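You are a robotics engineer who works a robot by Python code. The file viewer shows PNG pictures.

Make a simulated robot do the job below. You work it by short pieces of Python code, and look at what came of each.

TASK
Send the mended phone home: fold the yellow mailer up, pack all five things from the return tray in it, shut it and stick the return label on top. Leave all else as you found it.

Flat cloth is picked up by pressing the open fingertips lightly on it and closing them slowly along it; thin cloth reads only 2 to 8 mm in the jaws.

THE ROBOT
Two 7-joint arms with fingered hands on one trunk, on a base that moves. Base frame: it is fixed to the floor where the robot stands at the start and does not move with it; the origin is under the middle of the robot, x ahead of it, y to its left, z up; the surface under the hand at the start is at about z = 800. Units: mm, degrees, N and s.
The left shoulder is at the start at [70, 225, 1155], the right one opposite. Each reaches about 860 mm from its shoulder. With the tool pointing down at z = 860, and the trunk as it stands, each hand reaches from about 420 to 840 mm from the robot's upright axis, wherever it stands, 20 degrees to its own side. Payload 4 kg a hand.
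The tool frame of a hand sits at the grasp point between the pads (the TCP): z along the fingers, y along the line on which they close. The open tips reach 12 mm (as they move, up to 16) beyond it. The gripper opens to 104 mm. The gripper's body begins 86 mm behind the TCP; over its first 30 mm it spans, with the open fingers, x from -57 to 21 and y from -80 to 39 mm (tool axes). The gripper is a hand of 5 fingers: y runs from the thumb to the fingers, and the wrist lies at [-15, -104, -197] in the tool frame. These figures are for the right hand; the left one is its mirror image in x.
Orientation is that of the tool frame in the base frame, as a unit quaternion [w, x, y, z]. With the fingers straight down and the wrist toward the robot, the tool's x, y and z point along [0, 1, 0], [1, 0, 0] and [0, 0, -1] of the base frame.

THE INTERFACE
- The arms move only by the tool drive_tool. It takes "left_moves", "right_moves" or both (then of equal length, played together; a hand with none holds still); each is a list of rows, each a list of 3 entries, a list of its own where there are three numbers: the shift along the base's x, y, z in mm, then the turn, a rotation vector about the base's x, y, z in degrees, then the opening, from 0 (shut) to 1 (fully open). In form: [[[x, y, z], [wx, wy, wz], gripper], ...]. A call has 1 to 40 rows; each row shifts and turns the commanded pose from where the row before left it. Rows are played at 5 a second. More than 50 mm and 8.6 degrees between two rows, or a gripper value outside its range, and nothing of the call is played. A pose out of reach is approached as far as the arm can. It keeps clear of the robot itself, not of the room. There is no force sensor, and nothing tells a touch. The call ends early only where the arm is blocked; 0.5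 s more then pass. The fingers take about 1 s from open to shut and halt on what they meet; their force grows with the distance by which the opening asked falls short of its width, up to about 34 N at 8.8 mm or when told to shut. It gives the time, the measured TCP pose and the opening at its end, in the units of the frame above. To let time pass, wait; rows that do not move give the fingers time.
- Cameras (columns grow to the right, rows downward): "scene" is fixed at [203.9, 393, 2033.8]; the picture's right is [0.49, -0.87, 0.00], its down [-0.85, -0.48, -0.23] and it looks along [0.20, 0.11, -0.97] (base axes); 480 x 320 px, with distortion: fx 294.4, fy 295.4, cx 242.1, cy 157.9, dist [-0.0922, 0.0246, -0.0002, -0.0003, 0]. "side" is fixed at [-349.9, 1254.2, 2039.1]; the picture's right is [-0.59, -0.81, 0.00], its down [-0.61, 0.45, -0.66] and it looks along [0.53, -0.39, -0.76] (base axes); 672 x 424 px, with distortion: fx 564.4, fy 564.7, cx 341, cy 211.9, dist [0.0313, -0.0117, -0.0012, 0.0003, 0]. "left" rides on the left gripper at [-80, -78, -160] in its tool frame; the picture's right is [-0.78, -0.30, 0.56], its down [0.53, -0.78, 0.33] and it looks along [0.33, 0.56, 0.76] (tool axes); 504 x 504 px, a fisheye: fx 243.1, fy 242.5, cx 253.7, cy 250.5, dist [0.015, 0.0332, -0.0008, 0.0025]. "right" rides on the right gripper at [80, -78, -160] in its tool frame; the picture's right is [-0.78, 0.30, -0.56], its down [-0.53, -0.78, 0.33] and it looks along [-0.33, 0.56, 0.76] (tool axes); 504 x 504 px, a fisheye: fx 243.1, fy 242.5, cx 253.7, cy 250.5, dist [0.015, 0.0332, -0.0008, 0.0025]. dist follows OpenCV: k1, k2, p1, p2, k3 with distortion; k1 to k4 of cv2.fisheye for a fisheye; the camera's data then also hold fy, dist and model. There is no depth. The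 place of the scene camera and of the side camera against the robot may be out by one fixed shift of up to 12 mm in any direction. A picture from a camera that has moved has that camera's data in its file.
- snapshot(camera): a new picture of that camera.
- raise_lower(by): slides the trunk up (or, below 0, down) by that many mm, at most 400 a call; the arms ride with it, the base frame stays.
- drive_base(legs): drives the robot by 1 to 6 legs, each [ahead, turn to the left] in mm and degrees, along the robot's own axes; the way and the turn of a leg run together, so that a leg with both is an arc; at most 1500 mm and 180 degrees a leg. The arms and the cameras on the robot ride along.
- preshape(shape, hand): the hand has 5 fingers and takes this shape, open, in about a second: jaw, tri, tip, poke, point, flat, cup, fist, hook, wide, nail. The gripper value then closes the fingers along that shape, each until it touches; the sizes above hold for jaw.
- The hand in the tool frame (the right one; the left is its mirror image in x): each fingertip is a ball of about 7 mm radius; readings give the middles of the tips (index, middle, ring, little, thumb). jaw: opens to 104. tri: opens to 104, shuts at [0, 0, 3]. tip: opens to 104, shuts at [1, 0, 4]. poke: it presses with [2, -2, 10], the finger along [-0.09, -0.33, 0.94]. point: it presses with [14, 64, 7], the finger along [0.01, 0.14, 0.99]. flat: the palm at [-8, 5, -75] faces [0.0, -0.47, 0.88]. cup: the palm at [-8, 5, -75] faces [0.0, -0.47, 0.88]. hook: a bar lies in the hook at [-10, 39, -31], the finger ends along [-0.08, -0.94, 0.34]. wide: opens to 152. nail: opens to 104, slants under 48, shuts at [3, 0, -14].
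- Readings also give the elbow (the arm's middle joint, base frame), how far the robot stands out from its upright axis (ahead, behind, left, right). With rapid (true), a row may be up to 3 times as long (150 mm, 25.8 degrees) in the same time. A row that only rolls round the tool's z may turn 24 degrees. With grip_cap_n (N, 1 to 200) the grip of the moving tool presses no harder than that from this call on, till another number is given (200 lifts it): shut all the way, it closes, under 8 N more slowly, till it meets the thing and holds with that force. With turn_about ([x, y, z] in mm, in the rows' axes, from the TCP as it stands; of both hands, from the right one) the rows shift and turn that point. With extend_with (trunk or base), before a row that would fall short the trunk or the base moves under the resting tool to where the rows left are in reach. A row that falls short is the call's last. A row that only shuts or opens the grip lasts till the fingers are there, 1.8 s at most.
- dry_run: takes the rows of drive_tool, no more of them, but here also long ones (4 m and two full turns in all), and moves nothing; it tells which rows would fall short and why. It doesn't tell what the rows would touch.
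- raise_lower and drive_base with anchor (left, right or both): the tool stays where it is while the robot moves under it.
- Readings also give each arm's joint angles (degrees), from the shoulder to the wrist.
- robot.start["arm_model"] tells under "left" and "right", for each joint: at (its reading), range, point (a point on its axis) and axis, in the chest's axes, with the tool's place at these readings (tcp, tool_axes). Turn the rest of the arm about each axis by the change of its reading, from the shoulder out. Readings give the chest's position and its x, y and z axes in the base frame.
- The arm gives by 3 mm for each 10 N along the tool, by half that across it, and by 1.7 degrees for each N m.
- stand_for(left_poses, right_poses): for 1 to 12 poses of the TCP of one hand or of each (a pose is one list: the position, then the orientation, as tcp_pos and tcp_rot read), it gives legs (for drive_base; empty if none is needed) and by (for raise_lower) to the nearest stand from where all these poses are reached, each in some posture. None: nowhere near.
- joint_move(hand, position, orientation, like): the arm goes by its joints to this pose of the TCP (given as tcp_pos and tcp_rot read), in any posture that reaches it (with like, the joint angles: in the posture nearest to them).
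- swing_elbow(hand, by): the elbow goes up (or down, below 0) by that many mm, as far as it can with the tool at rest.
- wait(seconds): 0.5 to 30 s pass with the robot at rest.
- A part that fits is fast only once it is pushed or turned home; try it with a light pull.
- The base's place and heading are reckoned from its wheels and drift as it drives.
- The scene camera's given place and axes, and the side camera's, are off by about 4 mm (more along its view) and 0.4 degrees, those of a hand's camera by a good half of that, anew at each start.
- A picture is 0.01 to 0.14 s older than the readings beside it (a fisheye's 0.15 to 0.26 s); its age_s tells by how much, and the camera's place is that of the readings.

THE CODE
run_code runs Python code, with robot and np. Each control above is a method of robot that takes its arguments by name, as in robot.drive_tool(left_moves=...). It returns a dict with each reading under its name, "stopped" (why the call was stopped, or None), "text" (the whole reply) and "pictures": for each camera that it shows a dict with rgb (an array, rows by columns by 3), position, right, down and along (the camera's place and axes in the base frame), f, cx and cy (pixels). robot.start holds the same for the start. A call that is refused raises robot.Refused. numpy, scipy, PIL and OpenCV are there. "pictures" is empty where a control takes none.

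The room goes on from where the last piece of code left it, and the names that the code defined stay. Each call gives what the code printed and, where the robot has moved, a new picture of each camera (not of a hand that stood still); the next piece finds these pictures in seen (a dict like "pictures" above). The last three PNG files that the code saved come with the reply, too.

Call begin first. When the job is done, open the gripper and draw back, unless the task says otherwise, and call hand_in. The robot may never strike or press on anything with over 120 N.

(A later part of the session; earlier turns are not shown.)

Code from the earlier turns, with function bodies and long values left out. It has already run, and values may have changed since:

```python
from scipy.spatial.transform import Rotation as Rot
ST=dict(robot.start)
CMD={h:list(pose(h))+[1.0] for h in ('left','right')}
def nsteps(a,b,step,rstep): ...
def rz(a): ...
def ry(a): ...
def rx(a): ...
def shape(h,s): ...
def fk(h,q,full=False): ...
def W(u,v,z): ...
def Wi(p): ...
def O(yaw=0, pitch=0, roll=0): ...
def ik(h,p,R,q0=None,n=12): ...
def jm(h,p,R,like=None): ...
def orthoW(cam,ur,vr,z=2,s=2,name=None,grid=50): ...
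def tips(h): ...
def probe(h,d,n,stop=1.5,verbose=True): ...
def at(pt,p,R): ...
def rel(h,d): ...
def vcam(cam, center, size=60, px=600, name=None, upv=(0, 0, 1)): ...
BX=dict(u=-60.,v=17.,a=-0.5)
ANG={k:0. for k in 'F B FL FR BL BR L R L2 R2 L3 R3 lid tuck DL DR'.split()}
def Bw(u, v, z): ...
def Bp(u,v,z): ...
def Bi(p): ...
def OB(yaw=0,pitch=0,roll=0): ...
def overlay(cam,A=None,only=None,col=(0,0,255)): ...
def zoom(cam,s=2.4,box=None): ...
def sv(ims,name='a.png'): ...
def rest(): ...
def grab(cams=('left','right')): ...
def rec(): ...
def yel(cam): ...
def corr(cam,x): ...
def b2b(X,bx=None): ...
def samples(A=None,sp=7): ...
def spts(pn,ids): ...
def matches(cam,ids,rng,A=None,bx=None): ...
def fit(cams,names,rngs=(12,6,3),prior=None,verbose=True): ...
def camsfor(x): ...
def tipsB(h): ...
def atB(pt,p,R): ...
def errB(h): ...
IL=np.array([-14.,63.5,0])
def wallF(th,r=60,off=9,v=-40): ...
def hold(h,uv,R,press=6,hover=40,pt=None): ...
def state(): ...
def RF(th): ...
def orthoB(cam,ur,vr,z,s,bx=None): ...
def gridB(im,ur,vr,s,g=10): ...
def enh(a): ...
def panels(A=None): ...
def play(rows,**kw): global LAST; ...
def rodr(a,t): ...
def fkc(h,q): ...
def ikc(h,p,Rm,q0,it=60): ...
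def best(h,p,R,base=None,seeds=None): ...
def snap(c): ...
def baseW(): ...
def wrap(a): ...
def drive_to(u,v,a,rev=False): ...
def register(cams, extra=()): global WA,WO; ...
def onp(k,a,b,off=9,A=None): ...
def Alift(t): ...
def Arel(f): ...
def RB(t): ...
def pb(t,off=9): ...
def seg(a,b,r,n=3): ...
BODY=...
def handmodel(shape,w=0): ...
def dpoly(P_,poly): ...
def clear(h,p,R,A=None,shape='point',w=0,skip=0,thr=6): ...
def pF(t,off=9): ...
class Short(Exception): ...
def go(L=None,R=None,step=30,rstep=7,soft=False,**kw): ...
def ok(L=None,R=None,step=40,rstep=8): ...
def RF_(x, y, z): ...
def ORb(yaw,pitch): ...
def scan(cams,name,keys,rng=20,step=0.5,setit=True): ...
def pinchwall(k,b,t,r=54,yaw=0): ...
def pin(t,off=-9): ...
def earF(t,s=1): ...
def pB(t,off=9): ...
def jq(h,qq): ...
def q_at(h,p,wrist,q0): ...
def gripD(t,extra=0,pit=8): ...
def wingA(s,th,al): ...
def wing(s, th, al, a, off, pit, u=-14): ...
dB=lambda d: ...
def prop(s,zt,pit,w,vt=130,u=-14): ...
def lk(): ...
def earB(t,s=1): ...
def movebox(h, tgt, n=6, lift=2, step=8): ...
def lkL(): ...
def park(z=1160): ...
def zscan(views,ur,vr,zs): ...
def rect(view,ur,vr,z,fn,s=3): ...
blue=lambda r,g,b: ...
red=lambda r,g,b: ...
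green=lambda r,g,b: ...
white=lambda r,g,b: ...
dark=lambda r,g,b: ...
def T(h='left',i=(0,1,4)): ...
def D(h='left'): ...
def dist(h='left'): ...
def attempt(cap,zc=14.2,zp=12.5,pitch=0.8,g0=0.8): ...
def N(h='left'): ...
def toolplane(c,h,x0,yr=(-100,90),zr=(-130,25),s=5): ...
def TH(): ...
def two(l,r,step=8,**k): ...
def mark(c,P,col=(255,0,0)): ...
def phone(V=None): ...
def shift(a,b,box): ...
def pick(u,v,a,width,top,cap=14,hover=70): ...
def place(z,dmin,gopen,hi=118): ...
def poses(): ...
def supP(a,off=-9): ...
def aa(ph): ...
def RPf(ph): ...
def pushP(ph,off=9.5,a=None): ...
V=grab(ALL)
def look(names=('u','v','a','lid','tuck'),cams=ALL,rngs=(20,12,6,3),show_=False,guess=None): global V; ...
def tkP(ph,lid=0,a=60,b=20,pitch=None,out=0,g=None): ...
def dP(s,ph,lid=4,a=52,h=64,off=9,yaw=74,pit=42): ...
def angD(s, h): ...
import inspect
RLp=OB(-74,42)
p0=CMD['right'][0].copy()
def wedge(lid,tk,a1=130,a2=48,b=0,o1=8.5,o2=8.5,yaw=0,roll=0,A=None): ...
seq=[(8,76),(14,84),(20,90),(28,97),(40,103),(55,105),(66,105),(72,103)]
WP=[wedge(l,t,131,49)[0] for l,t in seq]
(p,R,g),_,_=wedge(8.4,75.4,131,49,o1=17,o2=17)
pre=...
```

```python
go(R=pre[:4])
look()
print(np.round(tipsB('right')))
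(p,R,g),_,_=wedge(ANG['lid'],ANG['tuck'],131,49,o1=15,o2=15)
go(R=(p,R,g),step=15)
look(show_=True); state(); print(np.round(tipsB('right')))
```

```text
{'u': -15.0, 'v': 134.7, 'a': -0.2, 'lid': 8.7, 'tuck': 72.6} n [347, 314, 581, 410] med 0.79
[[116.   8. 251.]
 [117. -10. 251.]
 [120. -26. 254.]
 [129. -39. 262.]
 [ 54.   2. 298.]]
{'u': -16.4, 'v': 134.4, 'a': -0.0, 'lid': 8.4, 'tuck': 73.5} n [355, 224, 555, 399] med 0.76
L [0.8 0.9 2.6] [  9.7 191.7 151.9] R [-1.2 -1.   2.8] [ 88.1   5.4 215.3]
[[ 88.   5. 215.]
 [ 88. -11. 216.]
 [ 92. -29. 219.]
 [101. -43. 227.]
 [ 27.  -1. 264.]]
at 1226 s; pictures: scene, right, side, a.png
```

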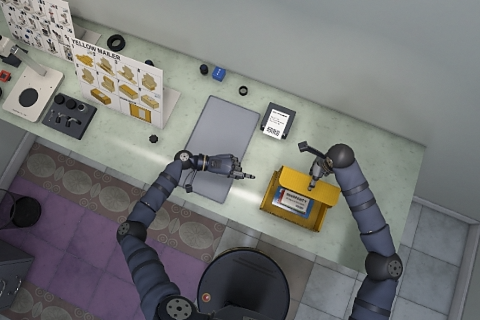

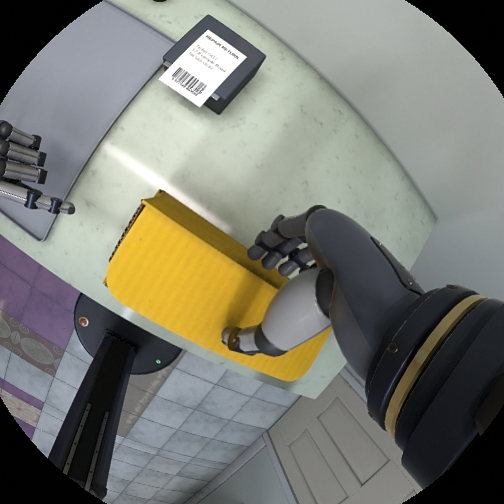

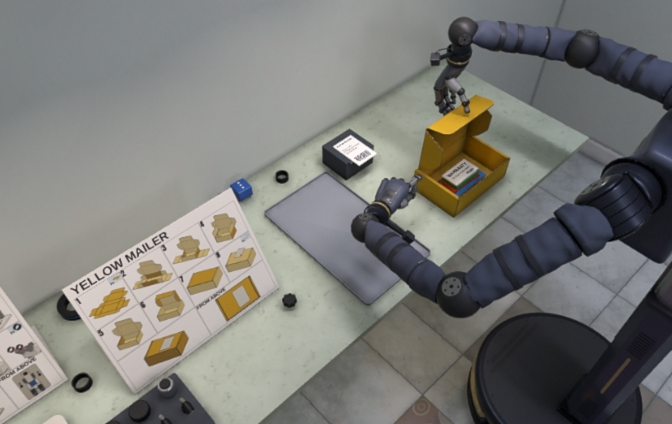

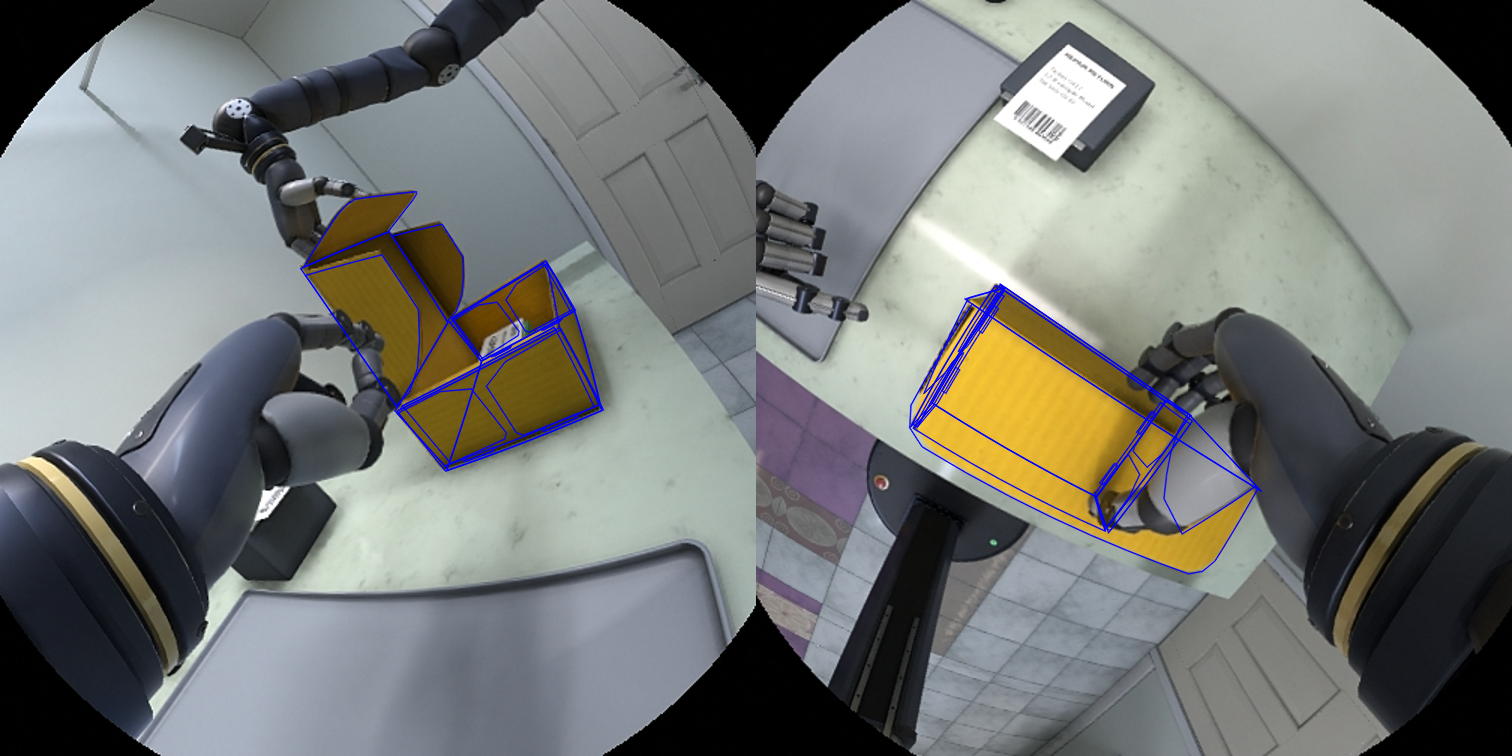

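```python
LAB=[V['right']]
BX0=dict(BX)
def rel(P,k):
    f=panels()[1][k]; d=P-f[0]; return np.round([d@f[1],d@f[2],-d@f[3]],1)
def rep():
    t=tipsB('right'); print('idx',rel(t[0],'lid'),'mid',rel(t[1],'lid'),'th',rel(t[4],'tuck'),'err',errB('right'),'tucktip',np.round(onp('tuck',73,0,0)[[0,2]],1),'w',ST['right_width'])
def wgo(l,t,a1=131,a2=49,dz=-2.5,**kw):
    keep=dict(BX); BX.update(BX0)
    (p,R,g),_,_=wedge(l,t,a1,a2,**kw); BX.update(keep)
    return (p+[0,0,dz],R,g)
for l,t in ((11,78),(16,85),(22,91)):
    go(R=wgo(l,t),step=6,rstep=3)
    look(guess={'lid':l,'tuck':t}); rep()
sv([overlay(zoom(V['left'],2.5,(150,80,460,380))),overlay(zoom(V['right'],1.5))],'a.png')
```

```text
{'u': -16.7, 'v': 134.2, 'a': 0.3, 'lid': 13.1, 'tuck': 78.4} n [352, 169, 515, 385] med 0.92
idx [135.2   5.4   9.6] mid [133.8 -11.1  10.1] th [37.5  0.1 10.6] err [-1.  -0.1  2.4] tucktip [-13.6 235. ] w 43.3
{'u': -17.2, 'v': 136.4, 'a': 0.3, 'lid': 18.8, 'tuck': 82.5} n [347, 158, 485, 380] med 0.48
idx [132.8   3.5  15.9] mid [131.3 -13.5  14.5] th [42.3 -0.8 12.8] err [-1.3  0.2  3. ] tucktip [-28.1 219.5] w 51.6
{'u': -15.8, 'v': 135.8, 'a': -0.2, 'lid': 24.3, 'tuck': 88.1} n [331, 218, 478, 377] med 0.78
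idx [132.3   4.9  13. ] mid [131.5 -12.4  12.7] th [43.8 -1.5  9.8] err [-0.8 -0.   1.7] tucktip [-39.  201.3] w 50.9
at 1231 s; pictures: scene, right, side, a.png
```

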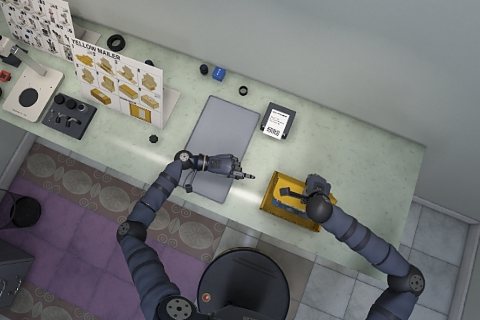

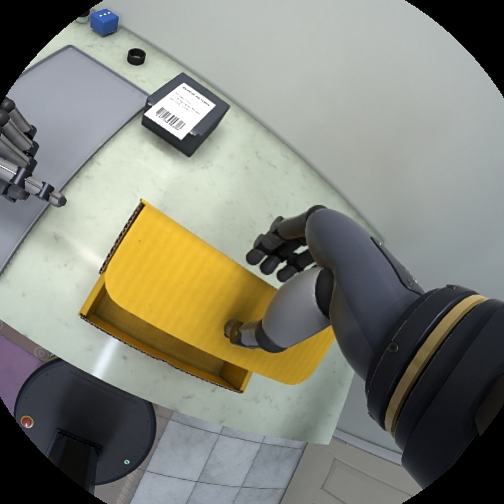

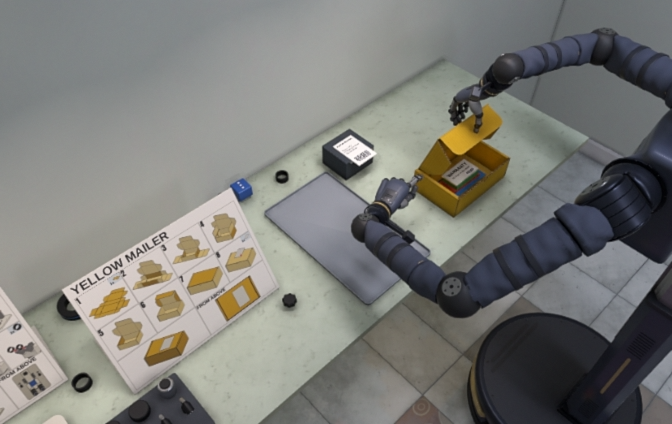

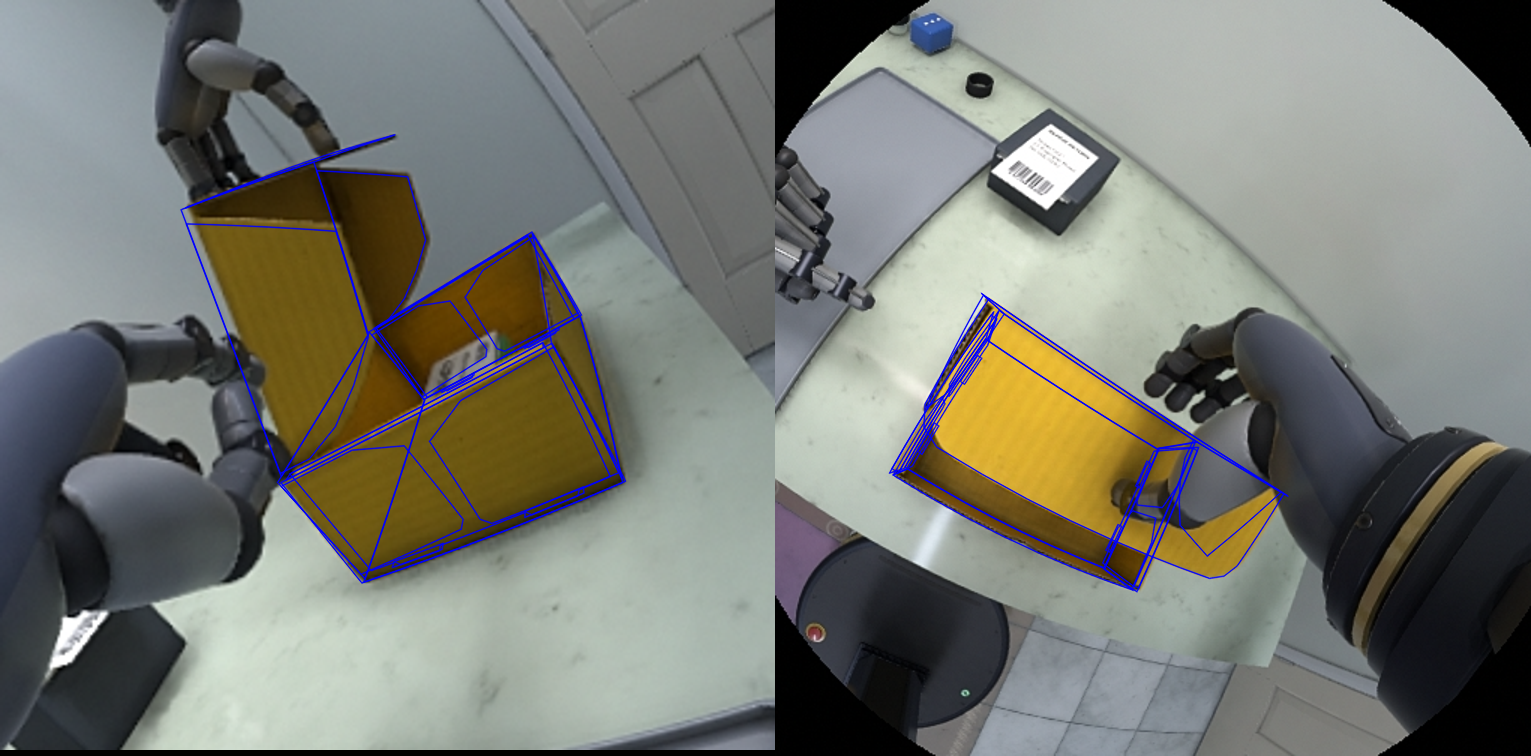

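```python
from scipy.optimize import brentq
def wedge2(l,t,a2=48,b=0,o1=9.5,o2=9.5,dz=-2,B=None):
    keep=dict(BX); BX.update(B or BX0); A={'lid':l,'tuck':t}
    T_=np.array(ST['right_fingertips']); ti=(T_[0]+T_[1])/2; tt=T_[4]; dt=(ti-tt)[1:]; w=np.linalg.norm(dt)
    P2=onp('tuck',a2,b,o2,A)
    a1=brentq(lambda a:np.linalg.norm(onp('lid',a,b,o1,A)-P2)-w,60,150)
    d=onp('lid',a1,b,o1,A)-P2
    pit=np.degrees(np.arctan2(d[2],d[0])+np.arctan2(dt[1],dt[0]))
    R=OB(0,pit); p=atB(tt,P2,R)+[0,0,dz]; BX.update(keep)
    return (p,R,None),a1,pit
print(ST['right_fingertips'])
for l,t in ((29,93),(35,98),(42,102),(55,105),(66,105),(72,104)): w_,a1,pit=wedge2(l,t); print(l,t,round(a1),round(pit),np.round(Bi(w_[0])))
for l,t in ((29,93),(35,98),(42,102)):
    go(R=wedge2(l,t)[0],step=6,rstep=3)
    look(guess={'lid':l,'tuck':t}); rep()
    if abs(BX['u']-BX0['u'])>6 or abs(BX['a']-BX0['a'])>3: break
sv([overlay(zoom(V['left'],2.5,(150,80,460,380))),zoom(V['left'],2.5,(150,80,460,380))['rgb']],'a.png')
```

```text
[[6.1, 32.2, 2.8], [-11.2, 32.3, 3.7], [-27.9, 32.4, -0.1], [-43.7, 35.2, -12.1], [-0.1, -32.9, 2.9]]
29 93 131 -2 [  4.  -1. 205.]
35 98 127 5 [ -7.  -1. 193.]
42 102 124 12 [-18.  -1. 178.]
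55 105 121 25 [-36.  -1. 151.]
66 105 121 36 [-48.  -1. 127.]
72 104 122 42 [-53.  -1. 114.]
{'u': -16.6, 'v': 136.4, 'a': 0.2, 'lid': 29.5, 'tuck': 91.9} n [331, 155, 426, 361] med 0.74
idx [132.4   3.7  11.5] mid [131.7 -13.6  11.1] th [46.2 -2.3 10.4] err [-0.2 -0.2  3.7] tucktip [-47.3 185.3] w 51.2
{'u': -16.4, 'v': 136.3, 'a': 0.2, 'lid': 35.4, 'tuck': 96.3} n [314, 178, 418, 387] med 0.94
idx [128.1   4.4  10.3] mid [127.2 -12.9   9.8] th [47.4 -1.3  9.5] err [-0.6 -0.   2.7] tucktip [-54.2 166.8] w 51.0
{'u': -16.7, 'v': 135.9, 'a': 0.2, 'lid': 42.8, 'tuck': 99.2} n [307, 170, 526, 287] med 0.74
idx [123.8   3.7  11.1] mid [123.  -13.6  10.6] th [46.  -1.7  8.6] err [-0.9 -0.6  2.5] tucktip [-61.5 145.7] w 50.7
at 1236 s; pictures: scene, right, side, a.png
```

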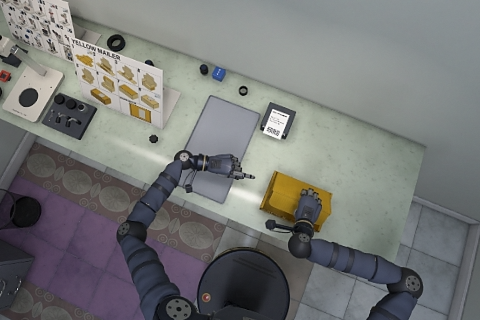

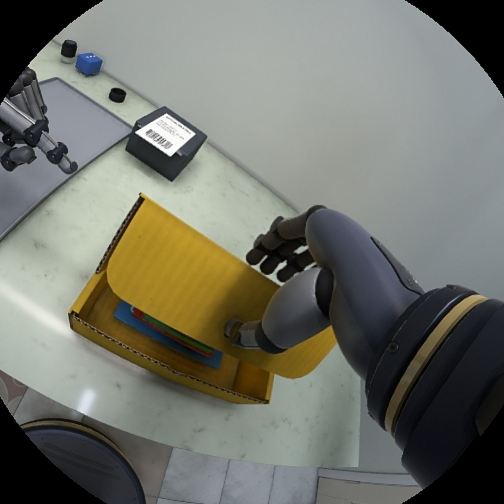

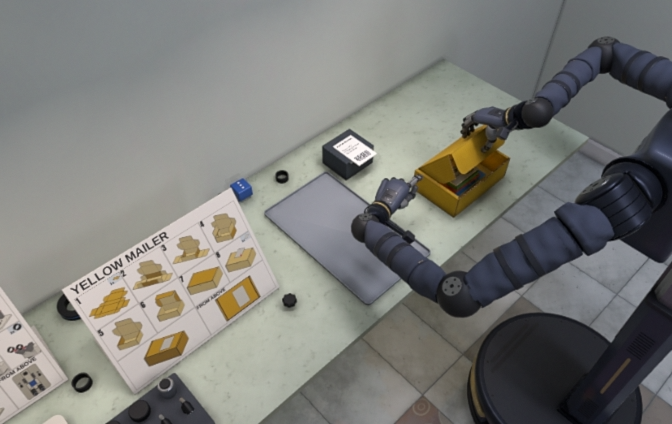

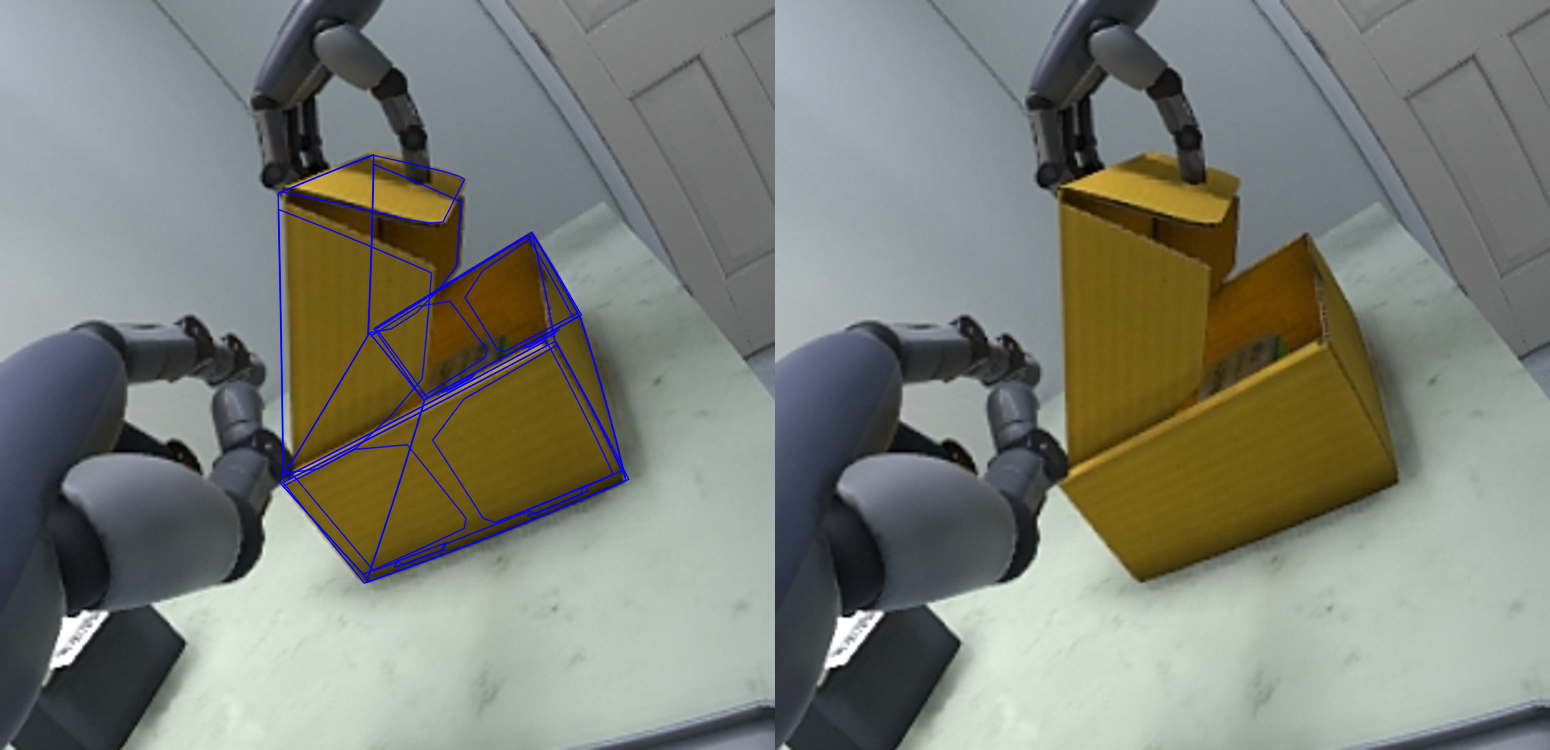

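```python
for l,t in ((49,105),(55,106),(60,107)):
    go(R=wedge2(l,t)[0],step=6,rstep=3)
    look(guess={'lid':l,'tuck':t-3}); rep()
    if abs(BX['u']-BX0['u'])>6 or abs(BX['a']-BX0['a'])>3: break
sv([overlay(zoom(V['left'],2.5,(150,80,460,380))),zoom(V['left'],2.5,(150,80,460,380))['rgb']],'a.png')
sv([overlay(zoom(V['right'],2.2,(20,130,380,480))),zoom(V['right'],2.2,(20,130,380,480))['rgb']],'b.png')
```

```text
{'u': -16.9, 'v': 136.6, 'a': 0.3, 'lid': 47.7, 'tuck': 100.7} n [282, 129, 518, 247] med 0.77
idx [121.9   4.3   6.8] mid [121.2 -13.    6.4] th [51.8 -1.1  6.7] err [-1.3  0.6  2.9] tucktip [-65. 132.] w 50.8
{'u': -16.9, 'v': 136.6, 'a': 0.5, 'lid': 53.0, 'tuck': 100.7} n [261, 107, 529, 253] med 0.76
idx [119.9   3.4   5.5] mid [120.4 -13.3   5.2] th [53.7 -1.4  5.5] err [-1.4  0.1  3. ] tucktip [-69.2 118.1] w 50.2
{'u': -17.4, 'v': 136.2, 'a': 0.2, 'lid': 59.2, 'tuck': 103.3} n [279, 103, 539, 262] med 0.76
idx [119.6   4.3   7.7] mid [119.7 -13.1   7.6] th [50.4 -1.6  7.8] err [-2.3  0.   2.9] tucktip [-69.3 100.1] w 50.5
at 1241 s; pictures: scene, right, side, a.png, b.png
```

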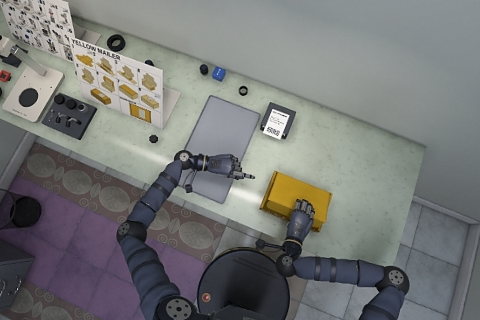

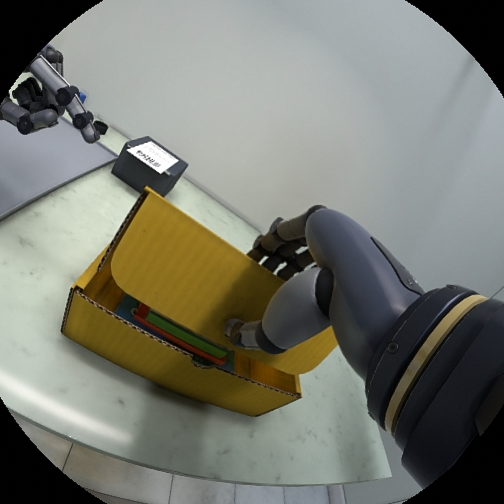

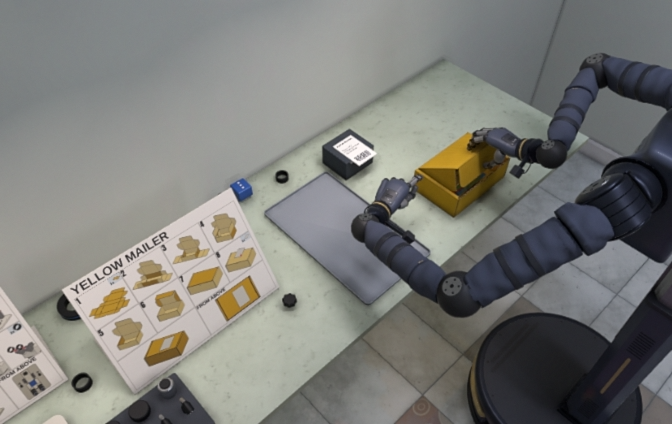

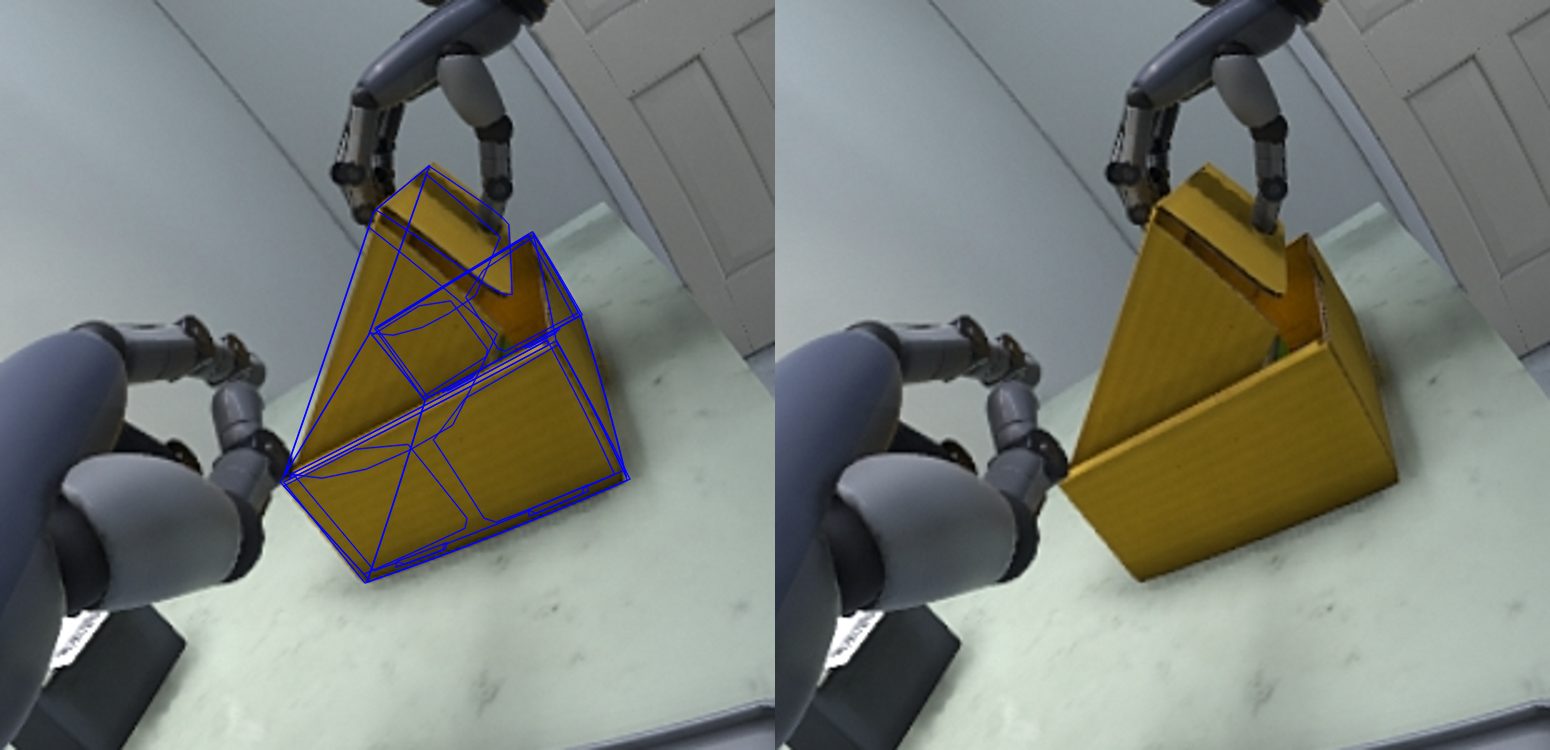

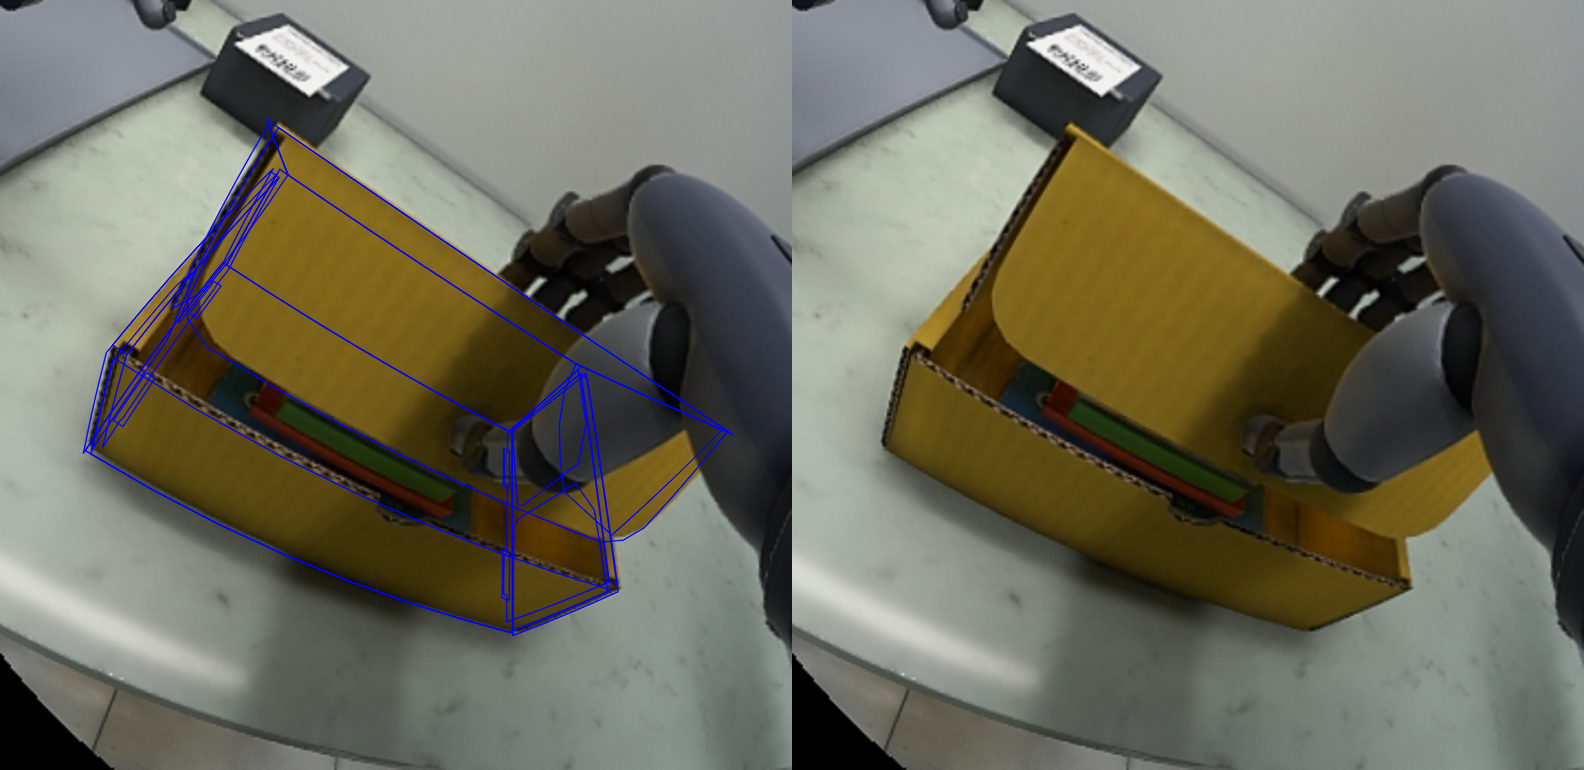

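```python
for l,t in ((65,107),(70,106.5),(73,105)):
    go(R=wedge2(l,t)[0],step=5,rstep=2.5)
    look(guess={'lid':l-1,'tuck':t-3.5}); rep()
    if abs(BX['u']-BX0['u'])>6 or abs(BX['a']-BX0['a'])>3: break
sv([overlay(zoom(V['left'],2.5,(150,80,460,380))),zoom(V['left'],2.5,(150,80,460,380))['rgb']],'a.png')
sv([overlay(zoom(V['right'],2.2,(20,130,380,480))),zoom(V['right'],2.2,(20,130,380,480))['rgb']],'b.png')
```

```text
{'u': -16.8, 'v': 136.2, 'a': 0.3, 'lid': 64.5, 'tuck': 102.5} n [293, 109, 545, 253] med 0.84
idx [118.2   4.1   6.8] mid [118.4 -12.4   6.6] th [51.4 -1.2  5.4] err [-1.   0.4  0.6] tucktip [-71.4  86.2] w 49.8
{'u': -16.4, 'v': 136.2, 'a': -0.0, 'lid': 69.2, 'tuck': 101.9} n [348, 124, 562, 240] med 0.89
idx [120.9   5.4   7.6] mid [120.4 -11.9   7.5] th [51.  -0.8  6.5] err [-1.2  1.   1.9] tucktip [-72.2  73.5] w 49.8
{'u': -16.2, 'v': 136.3, 'a': 0.0, 'lid': 72.1, 'tuck': 94.0} n [297, 128, 583, 243] med 0.87
idx [123.    5.1   7. ] mid [122.7 -11.6   6. ] th [51.6 -1.2  2.1] err [-2.   0.7  2.5] tucktip [-81.3  68.2] w 50.6
at 1245 s; pictures: scene, right, side, a.png, b.png
```

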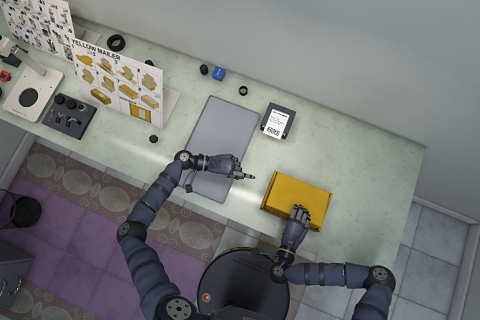

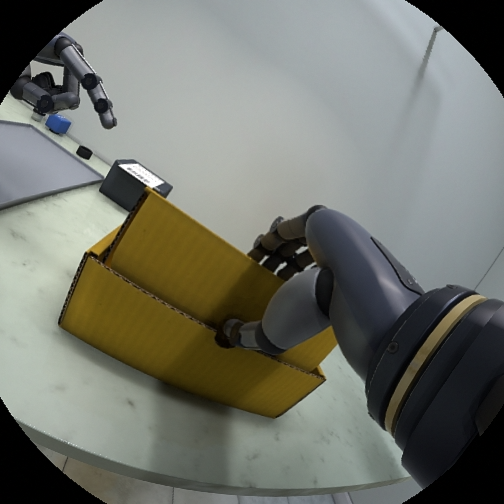

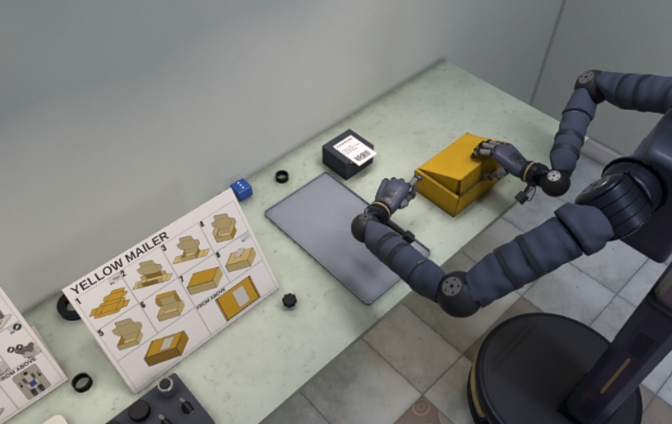

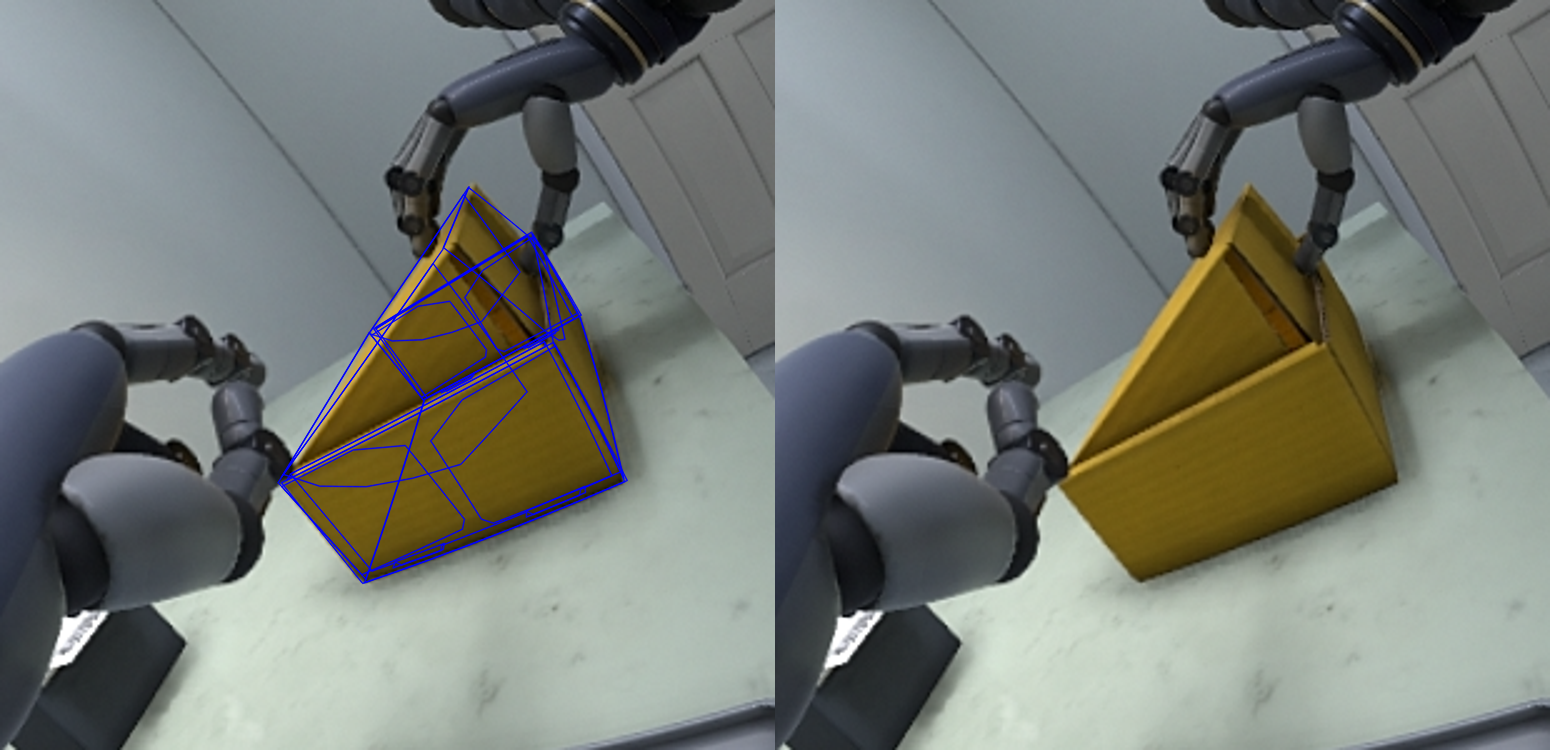

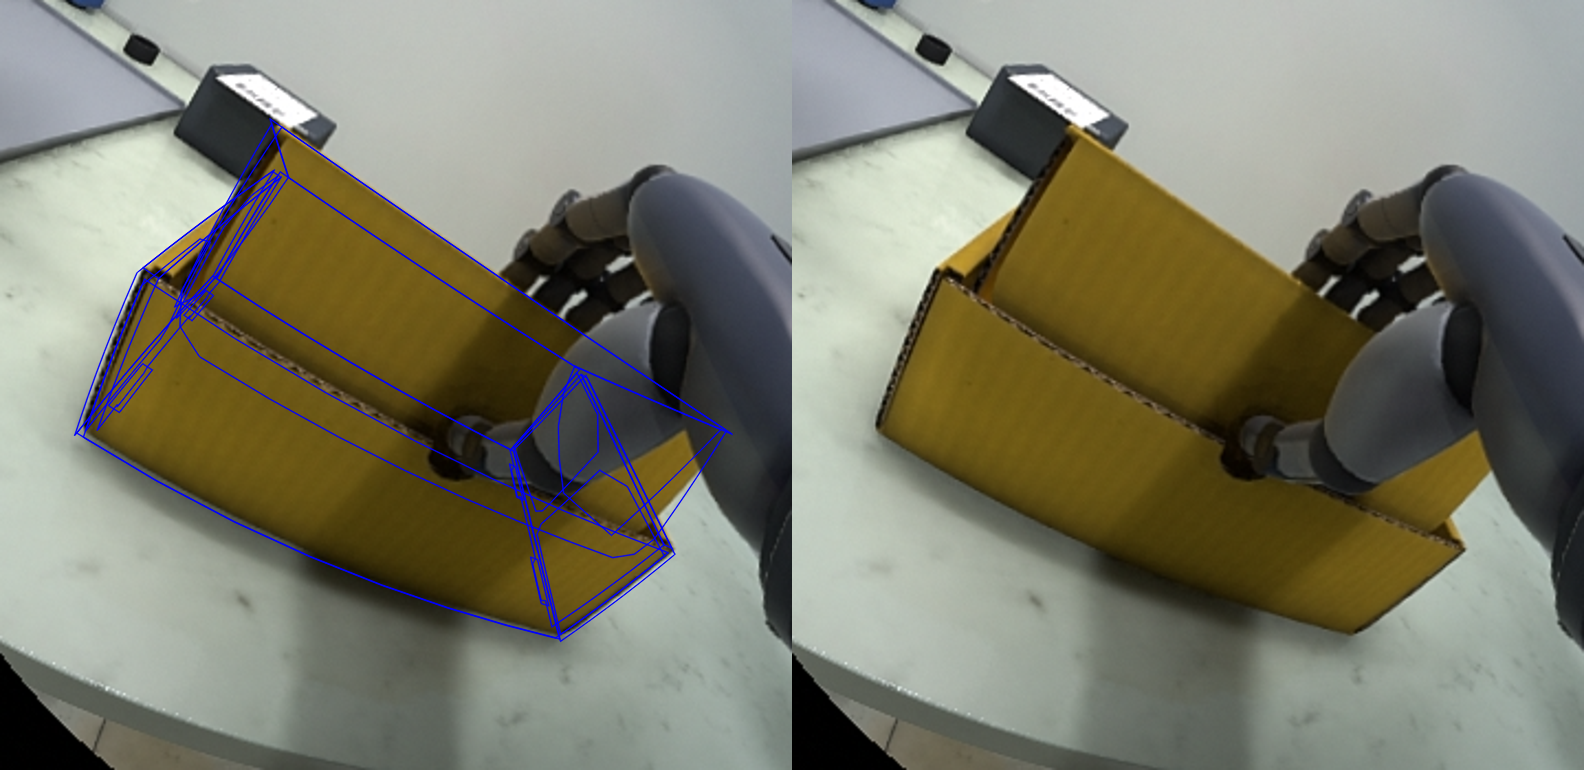

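```python
def fpose(l,pit,a=122,o=8.5,dz=-2,b=-3):
    keep=dict(BX); BX.update(BX0)
    T_=np.array(ST['right_fingertips']); ti=(T_[0]+T_[1])/2; R=OB(0,pit)
    p=atB(ti,onp('lid',a,b,o,{'lid':l}),R)+[0,0,dz]; BX.update(keep)
    return (p,R,None)
T_=np.array(ST['right_fingertips']); ti=(T_[0]+T_[1])/2
print(Bi(CMD['right'][0]+CMD['right'][1].apply(ti)), Bi(fpose(73,42)[0]+OB(0,42).apply(ti)))
go(R=[fpose(73.5,36),fpose(74.5,29),fpose(76,22)],step=5,rstep=3)
look(names=('u','v','a','lid'),guess={'lid':75,'tuck':97}); rep(); print(np.round(tipsB('right')[4]))
go(R=[fpose(80,19),fpose(85,16)],step=4,rstep=3)
look(names=('u','v','a','lid'),guess={'lid':84,'tuck':92}); rep(); print(np.round(tipsB('right')[4]))
sv([overlay(zoom(V['left'],2.5,(150,80,460,380))),zoom(V['left'],2.5,(150,80,460,380))['rgb']],'a.png')
```

```text
[-26.1  -4.  130. ] [-27.5  -4.8 130. ]
{'u': -16.6, 'v': 136.8, 'a': 0.2, 'lid': 75.9} n [292, 177, 559, 245] med 0.75
idx [123.5   1.8   7.6] mid [122.4 -14.7   7.4] th [31.1 -4.1 22.8] err [-0.5 -1.2  1.7] tucktip [-76.5  56.5] w 48.8
[-91.  -4. 102.]
{'u': -16.3, 'v': 136.1, 'a': 0.1, 'lid': 85.0} n [287, 160, 572, 252] med 0.80
idx [121.5   3.8   9.8] mid [120.2 -13.6  10.3] th [15.3 -2.5 27.4] err [ 0.6 -0.3  3.7] tucktip [-77.   31.8] w 49.6
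[-97.  -2.  92.]
at 1250 s; pictures: scene, right, side, a.png
```

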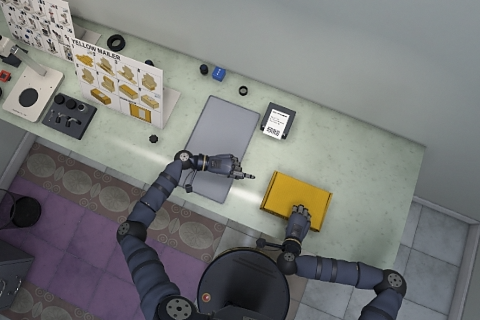

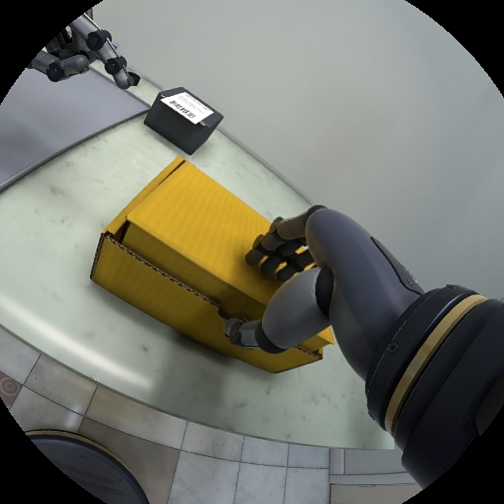

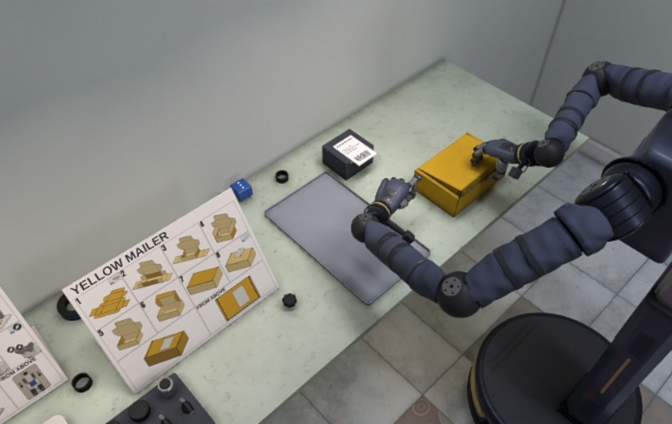

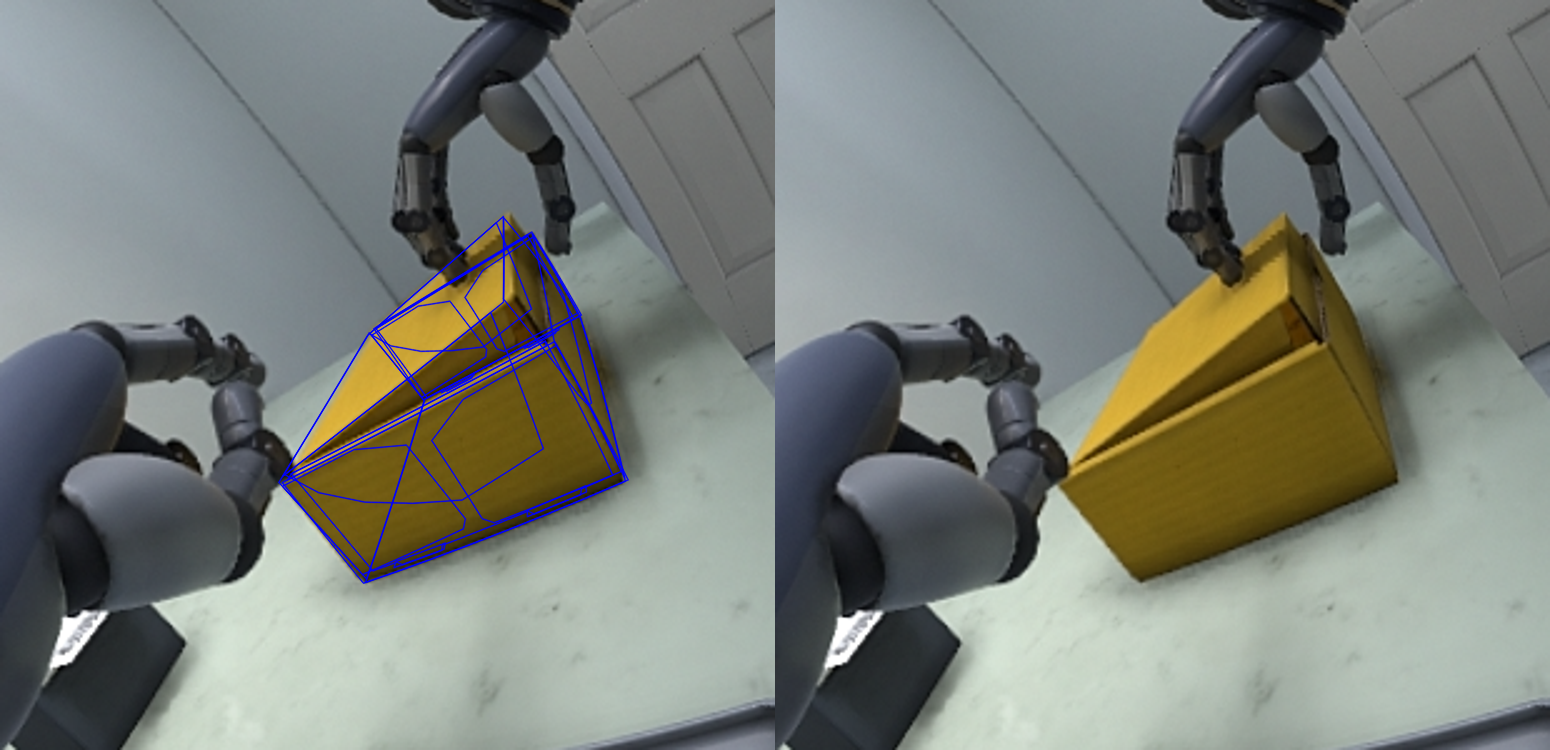

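```python
for l in (89,92,94,95.5,97):
    go(R=fpose(l,14),step=3,rstep=2)
    t=tipsB('right'); print(l,np.round(t[0],1),np.round(t[1],1),np.round(t[4]),errB('right'))
    if errB('right')[2]>6: break
look(names=('u','v','a','lid','B'),guess={'lid':93,'tuck':86}); rep()
sv([overlay(zoom(V['left'],2.5,(150,80,460,380))),zoom(V['left'],2.5,(150,80,460,380))['rgb']],'a.png')
sv([overlay(zoom(V['right'],2.2,(40,100,400,450))),zoom(V['right'],2.2,(40,100,400,450))['rgb']],'b.png')
```

```text
89 [-38.3   4.1  99.5] [-37.8 -13.4 100.2] [-101.   -2.   85.] [-0.3  0.1  2.2]
92 [-38.1   3.5  92.6] [-38.7 -14.1  92.9] [-101.   -3.   78.] [ 0.3 -0.5  1.9]
94 [-38.4   3.6  88. ] [-38.1 -13.9  89.6] [-101.   -3.   74.] [-0.1 -0.4  1.4]
95.5 [-38.6   4.4  84.8] [-37.1 -12.9  85.9] [-101.   -2.   70.] [0.4 0.2 1.9]
97 [-38.9   4.5  84.5] [-37.4 -12.8  85.6] [-101.   -2.   70.] [0.8 0.5 4.4]
{'u': -15.2, 'v': 135.8, 'a': -0.1, 'lid': 89.2, 'B': 89.5} n [365, 169, 574, 266] med 0.62
idx [118.7   4.3   2.2] mid [117.2 -13.    3.4] th [16.1 -2.3 26.3] err [0.9 0.1 5.3] tucktip [-81.5  11.3] w 50.2
at 1254 s; pictures: scene, right, side, a.png, b.png
```

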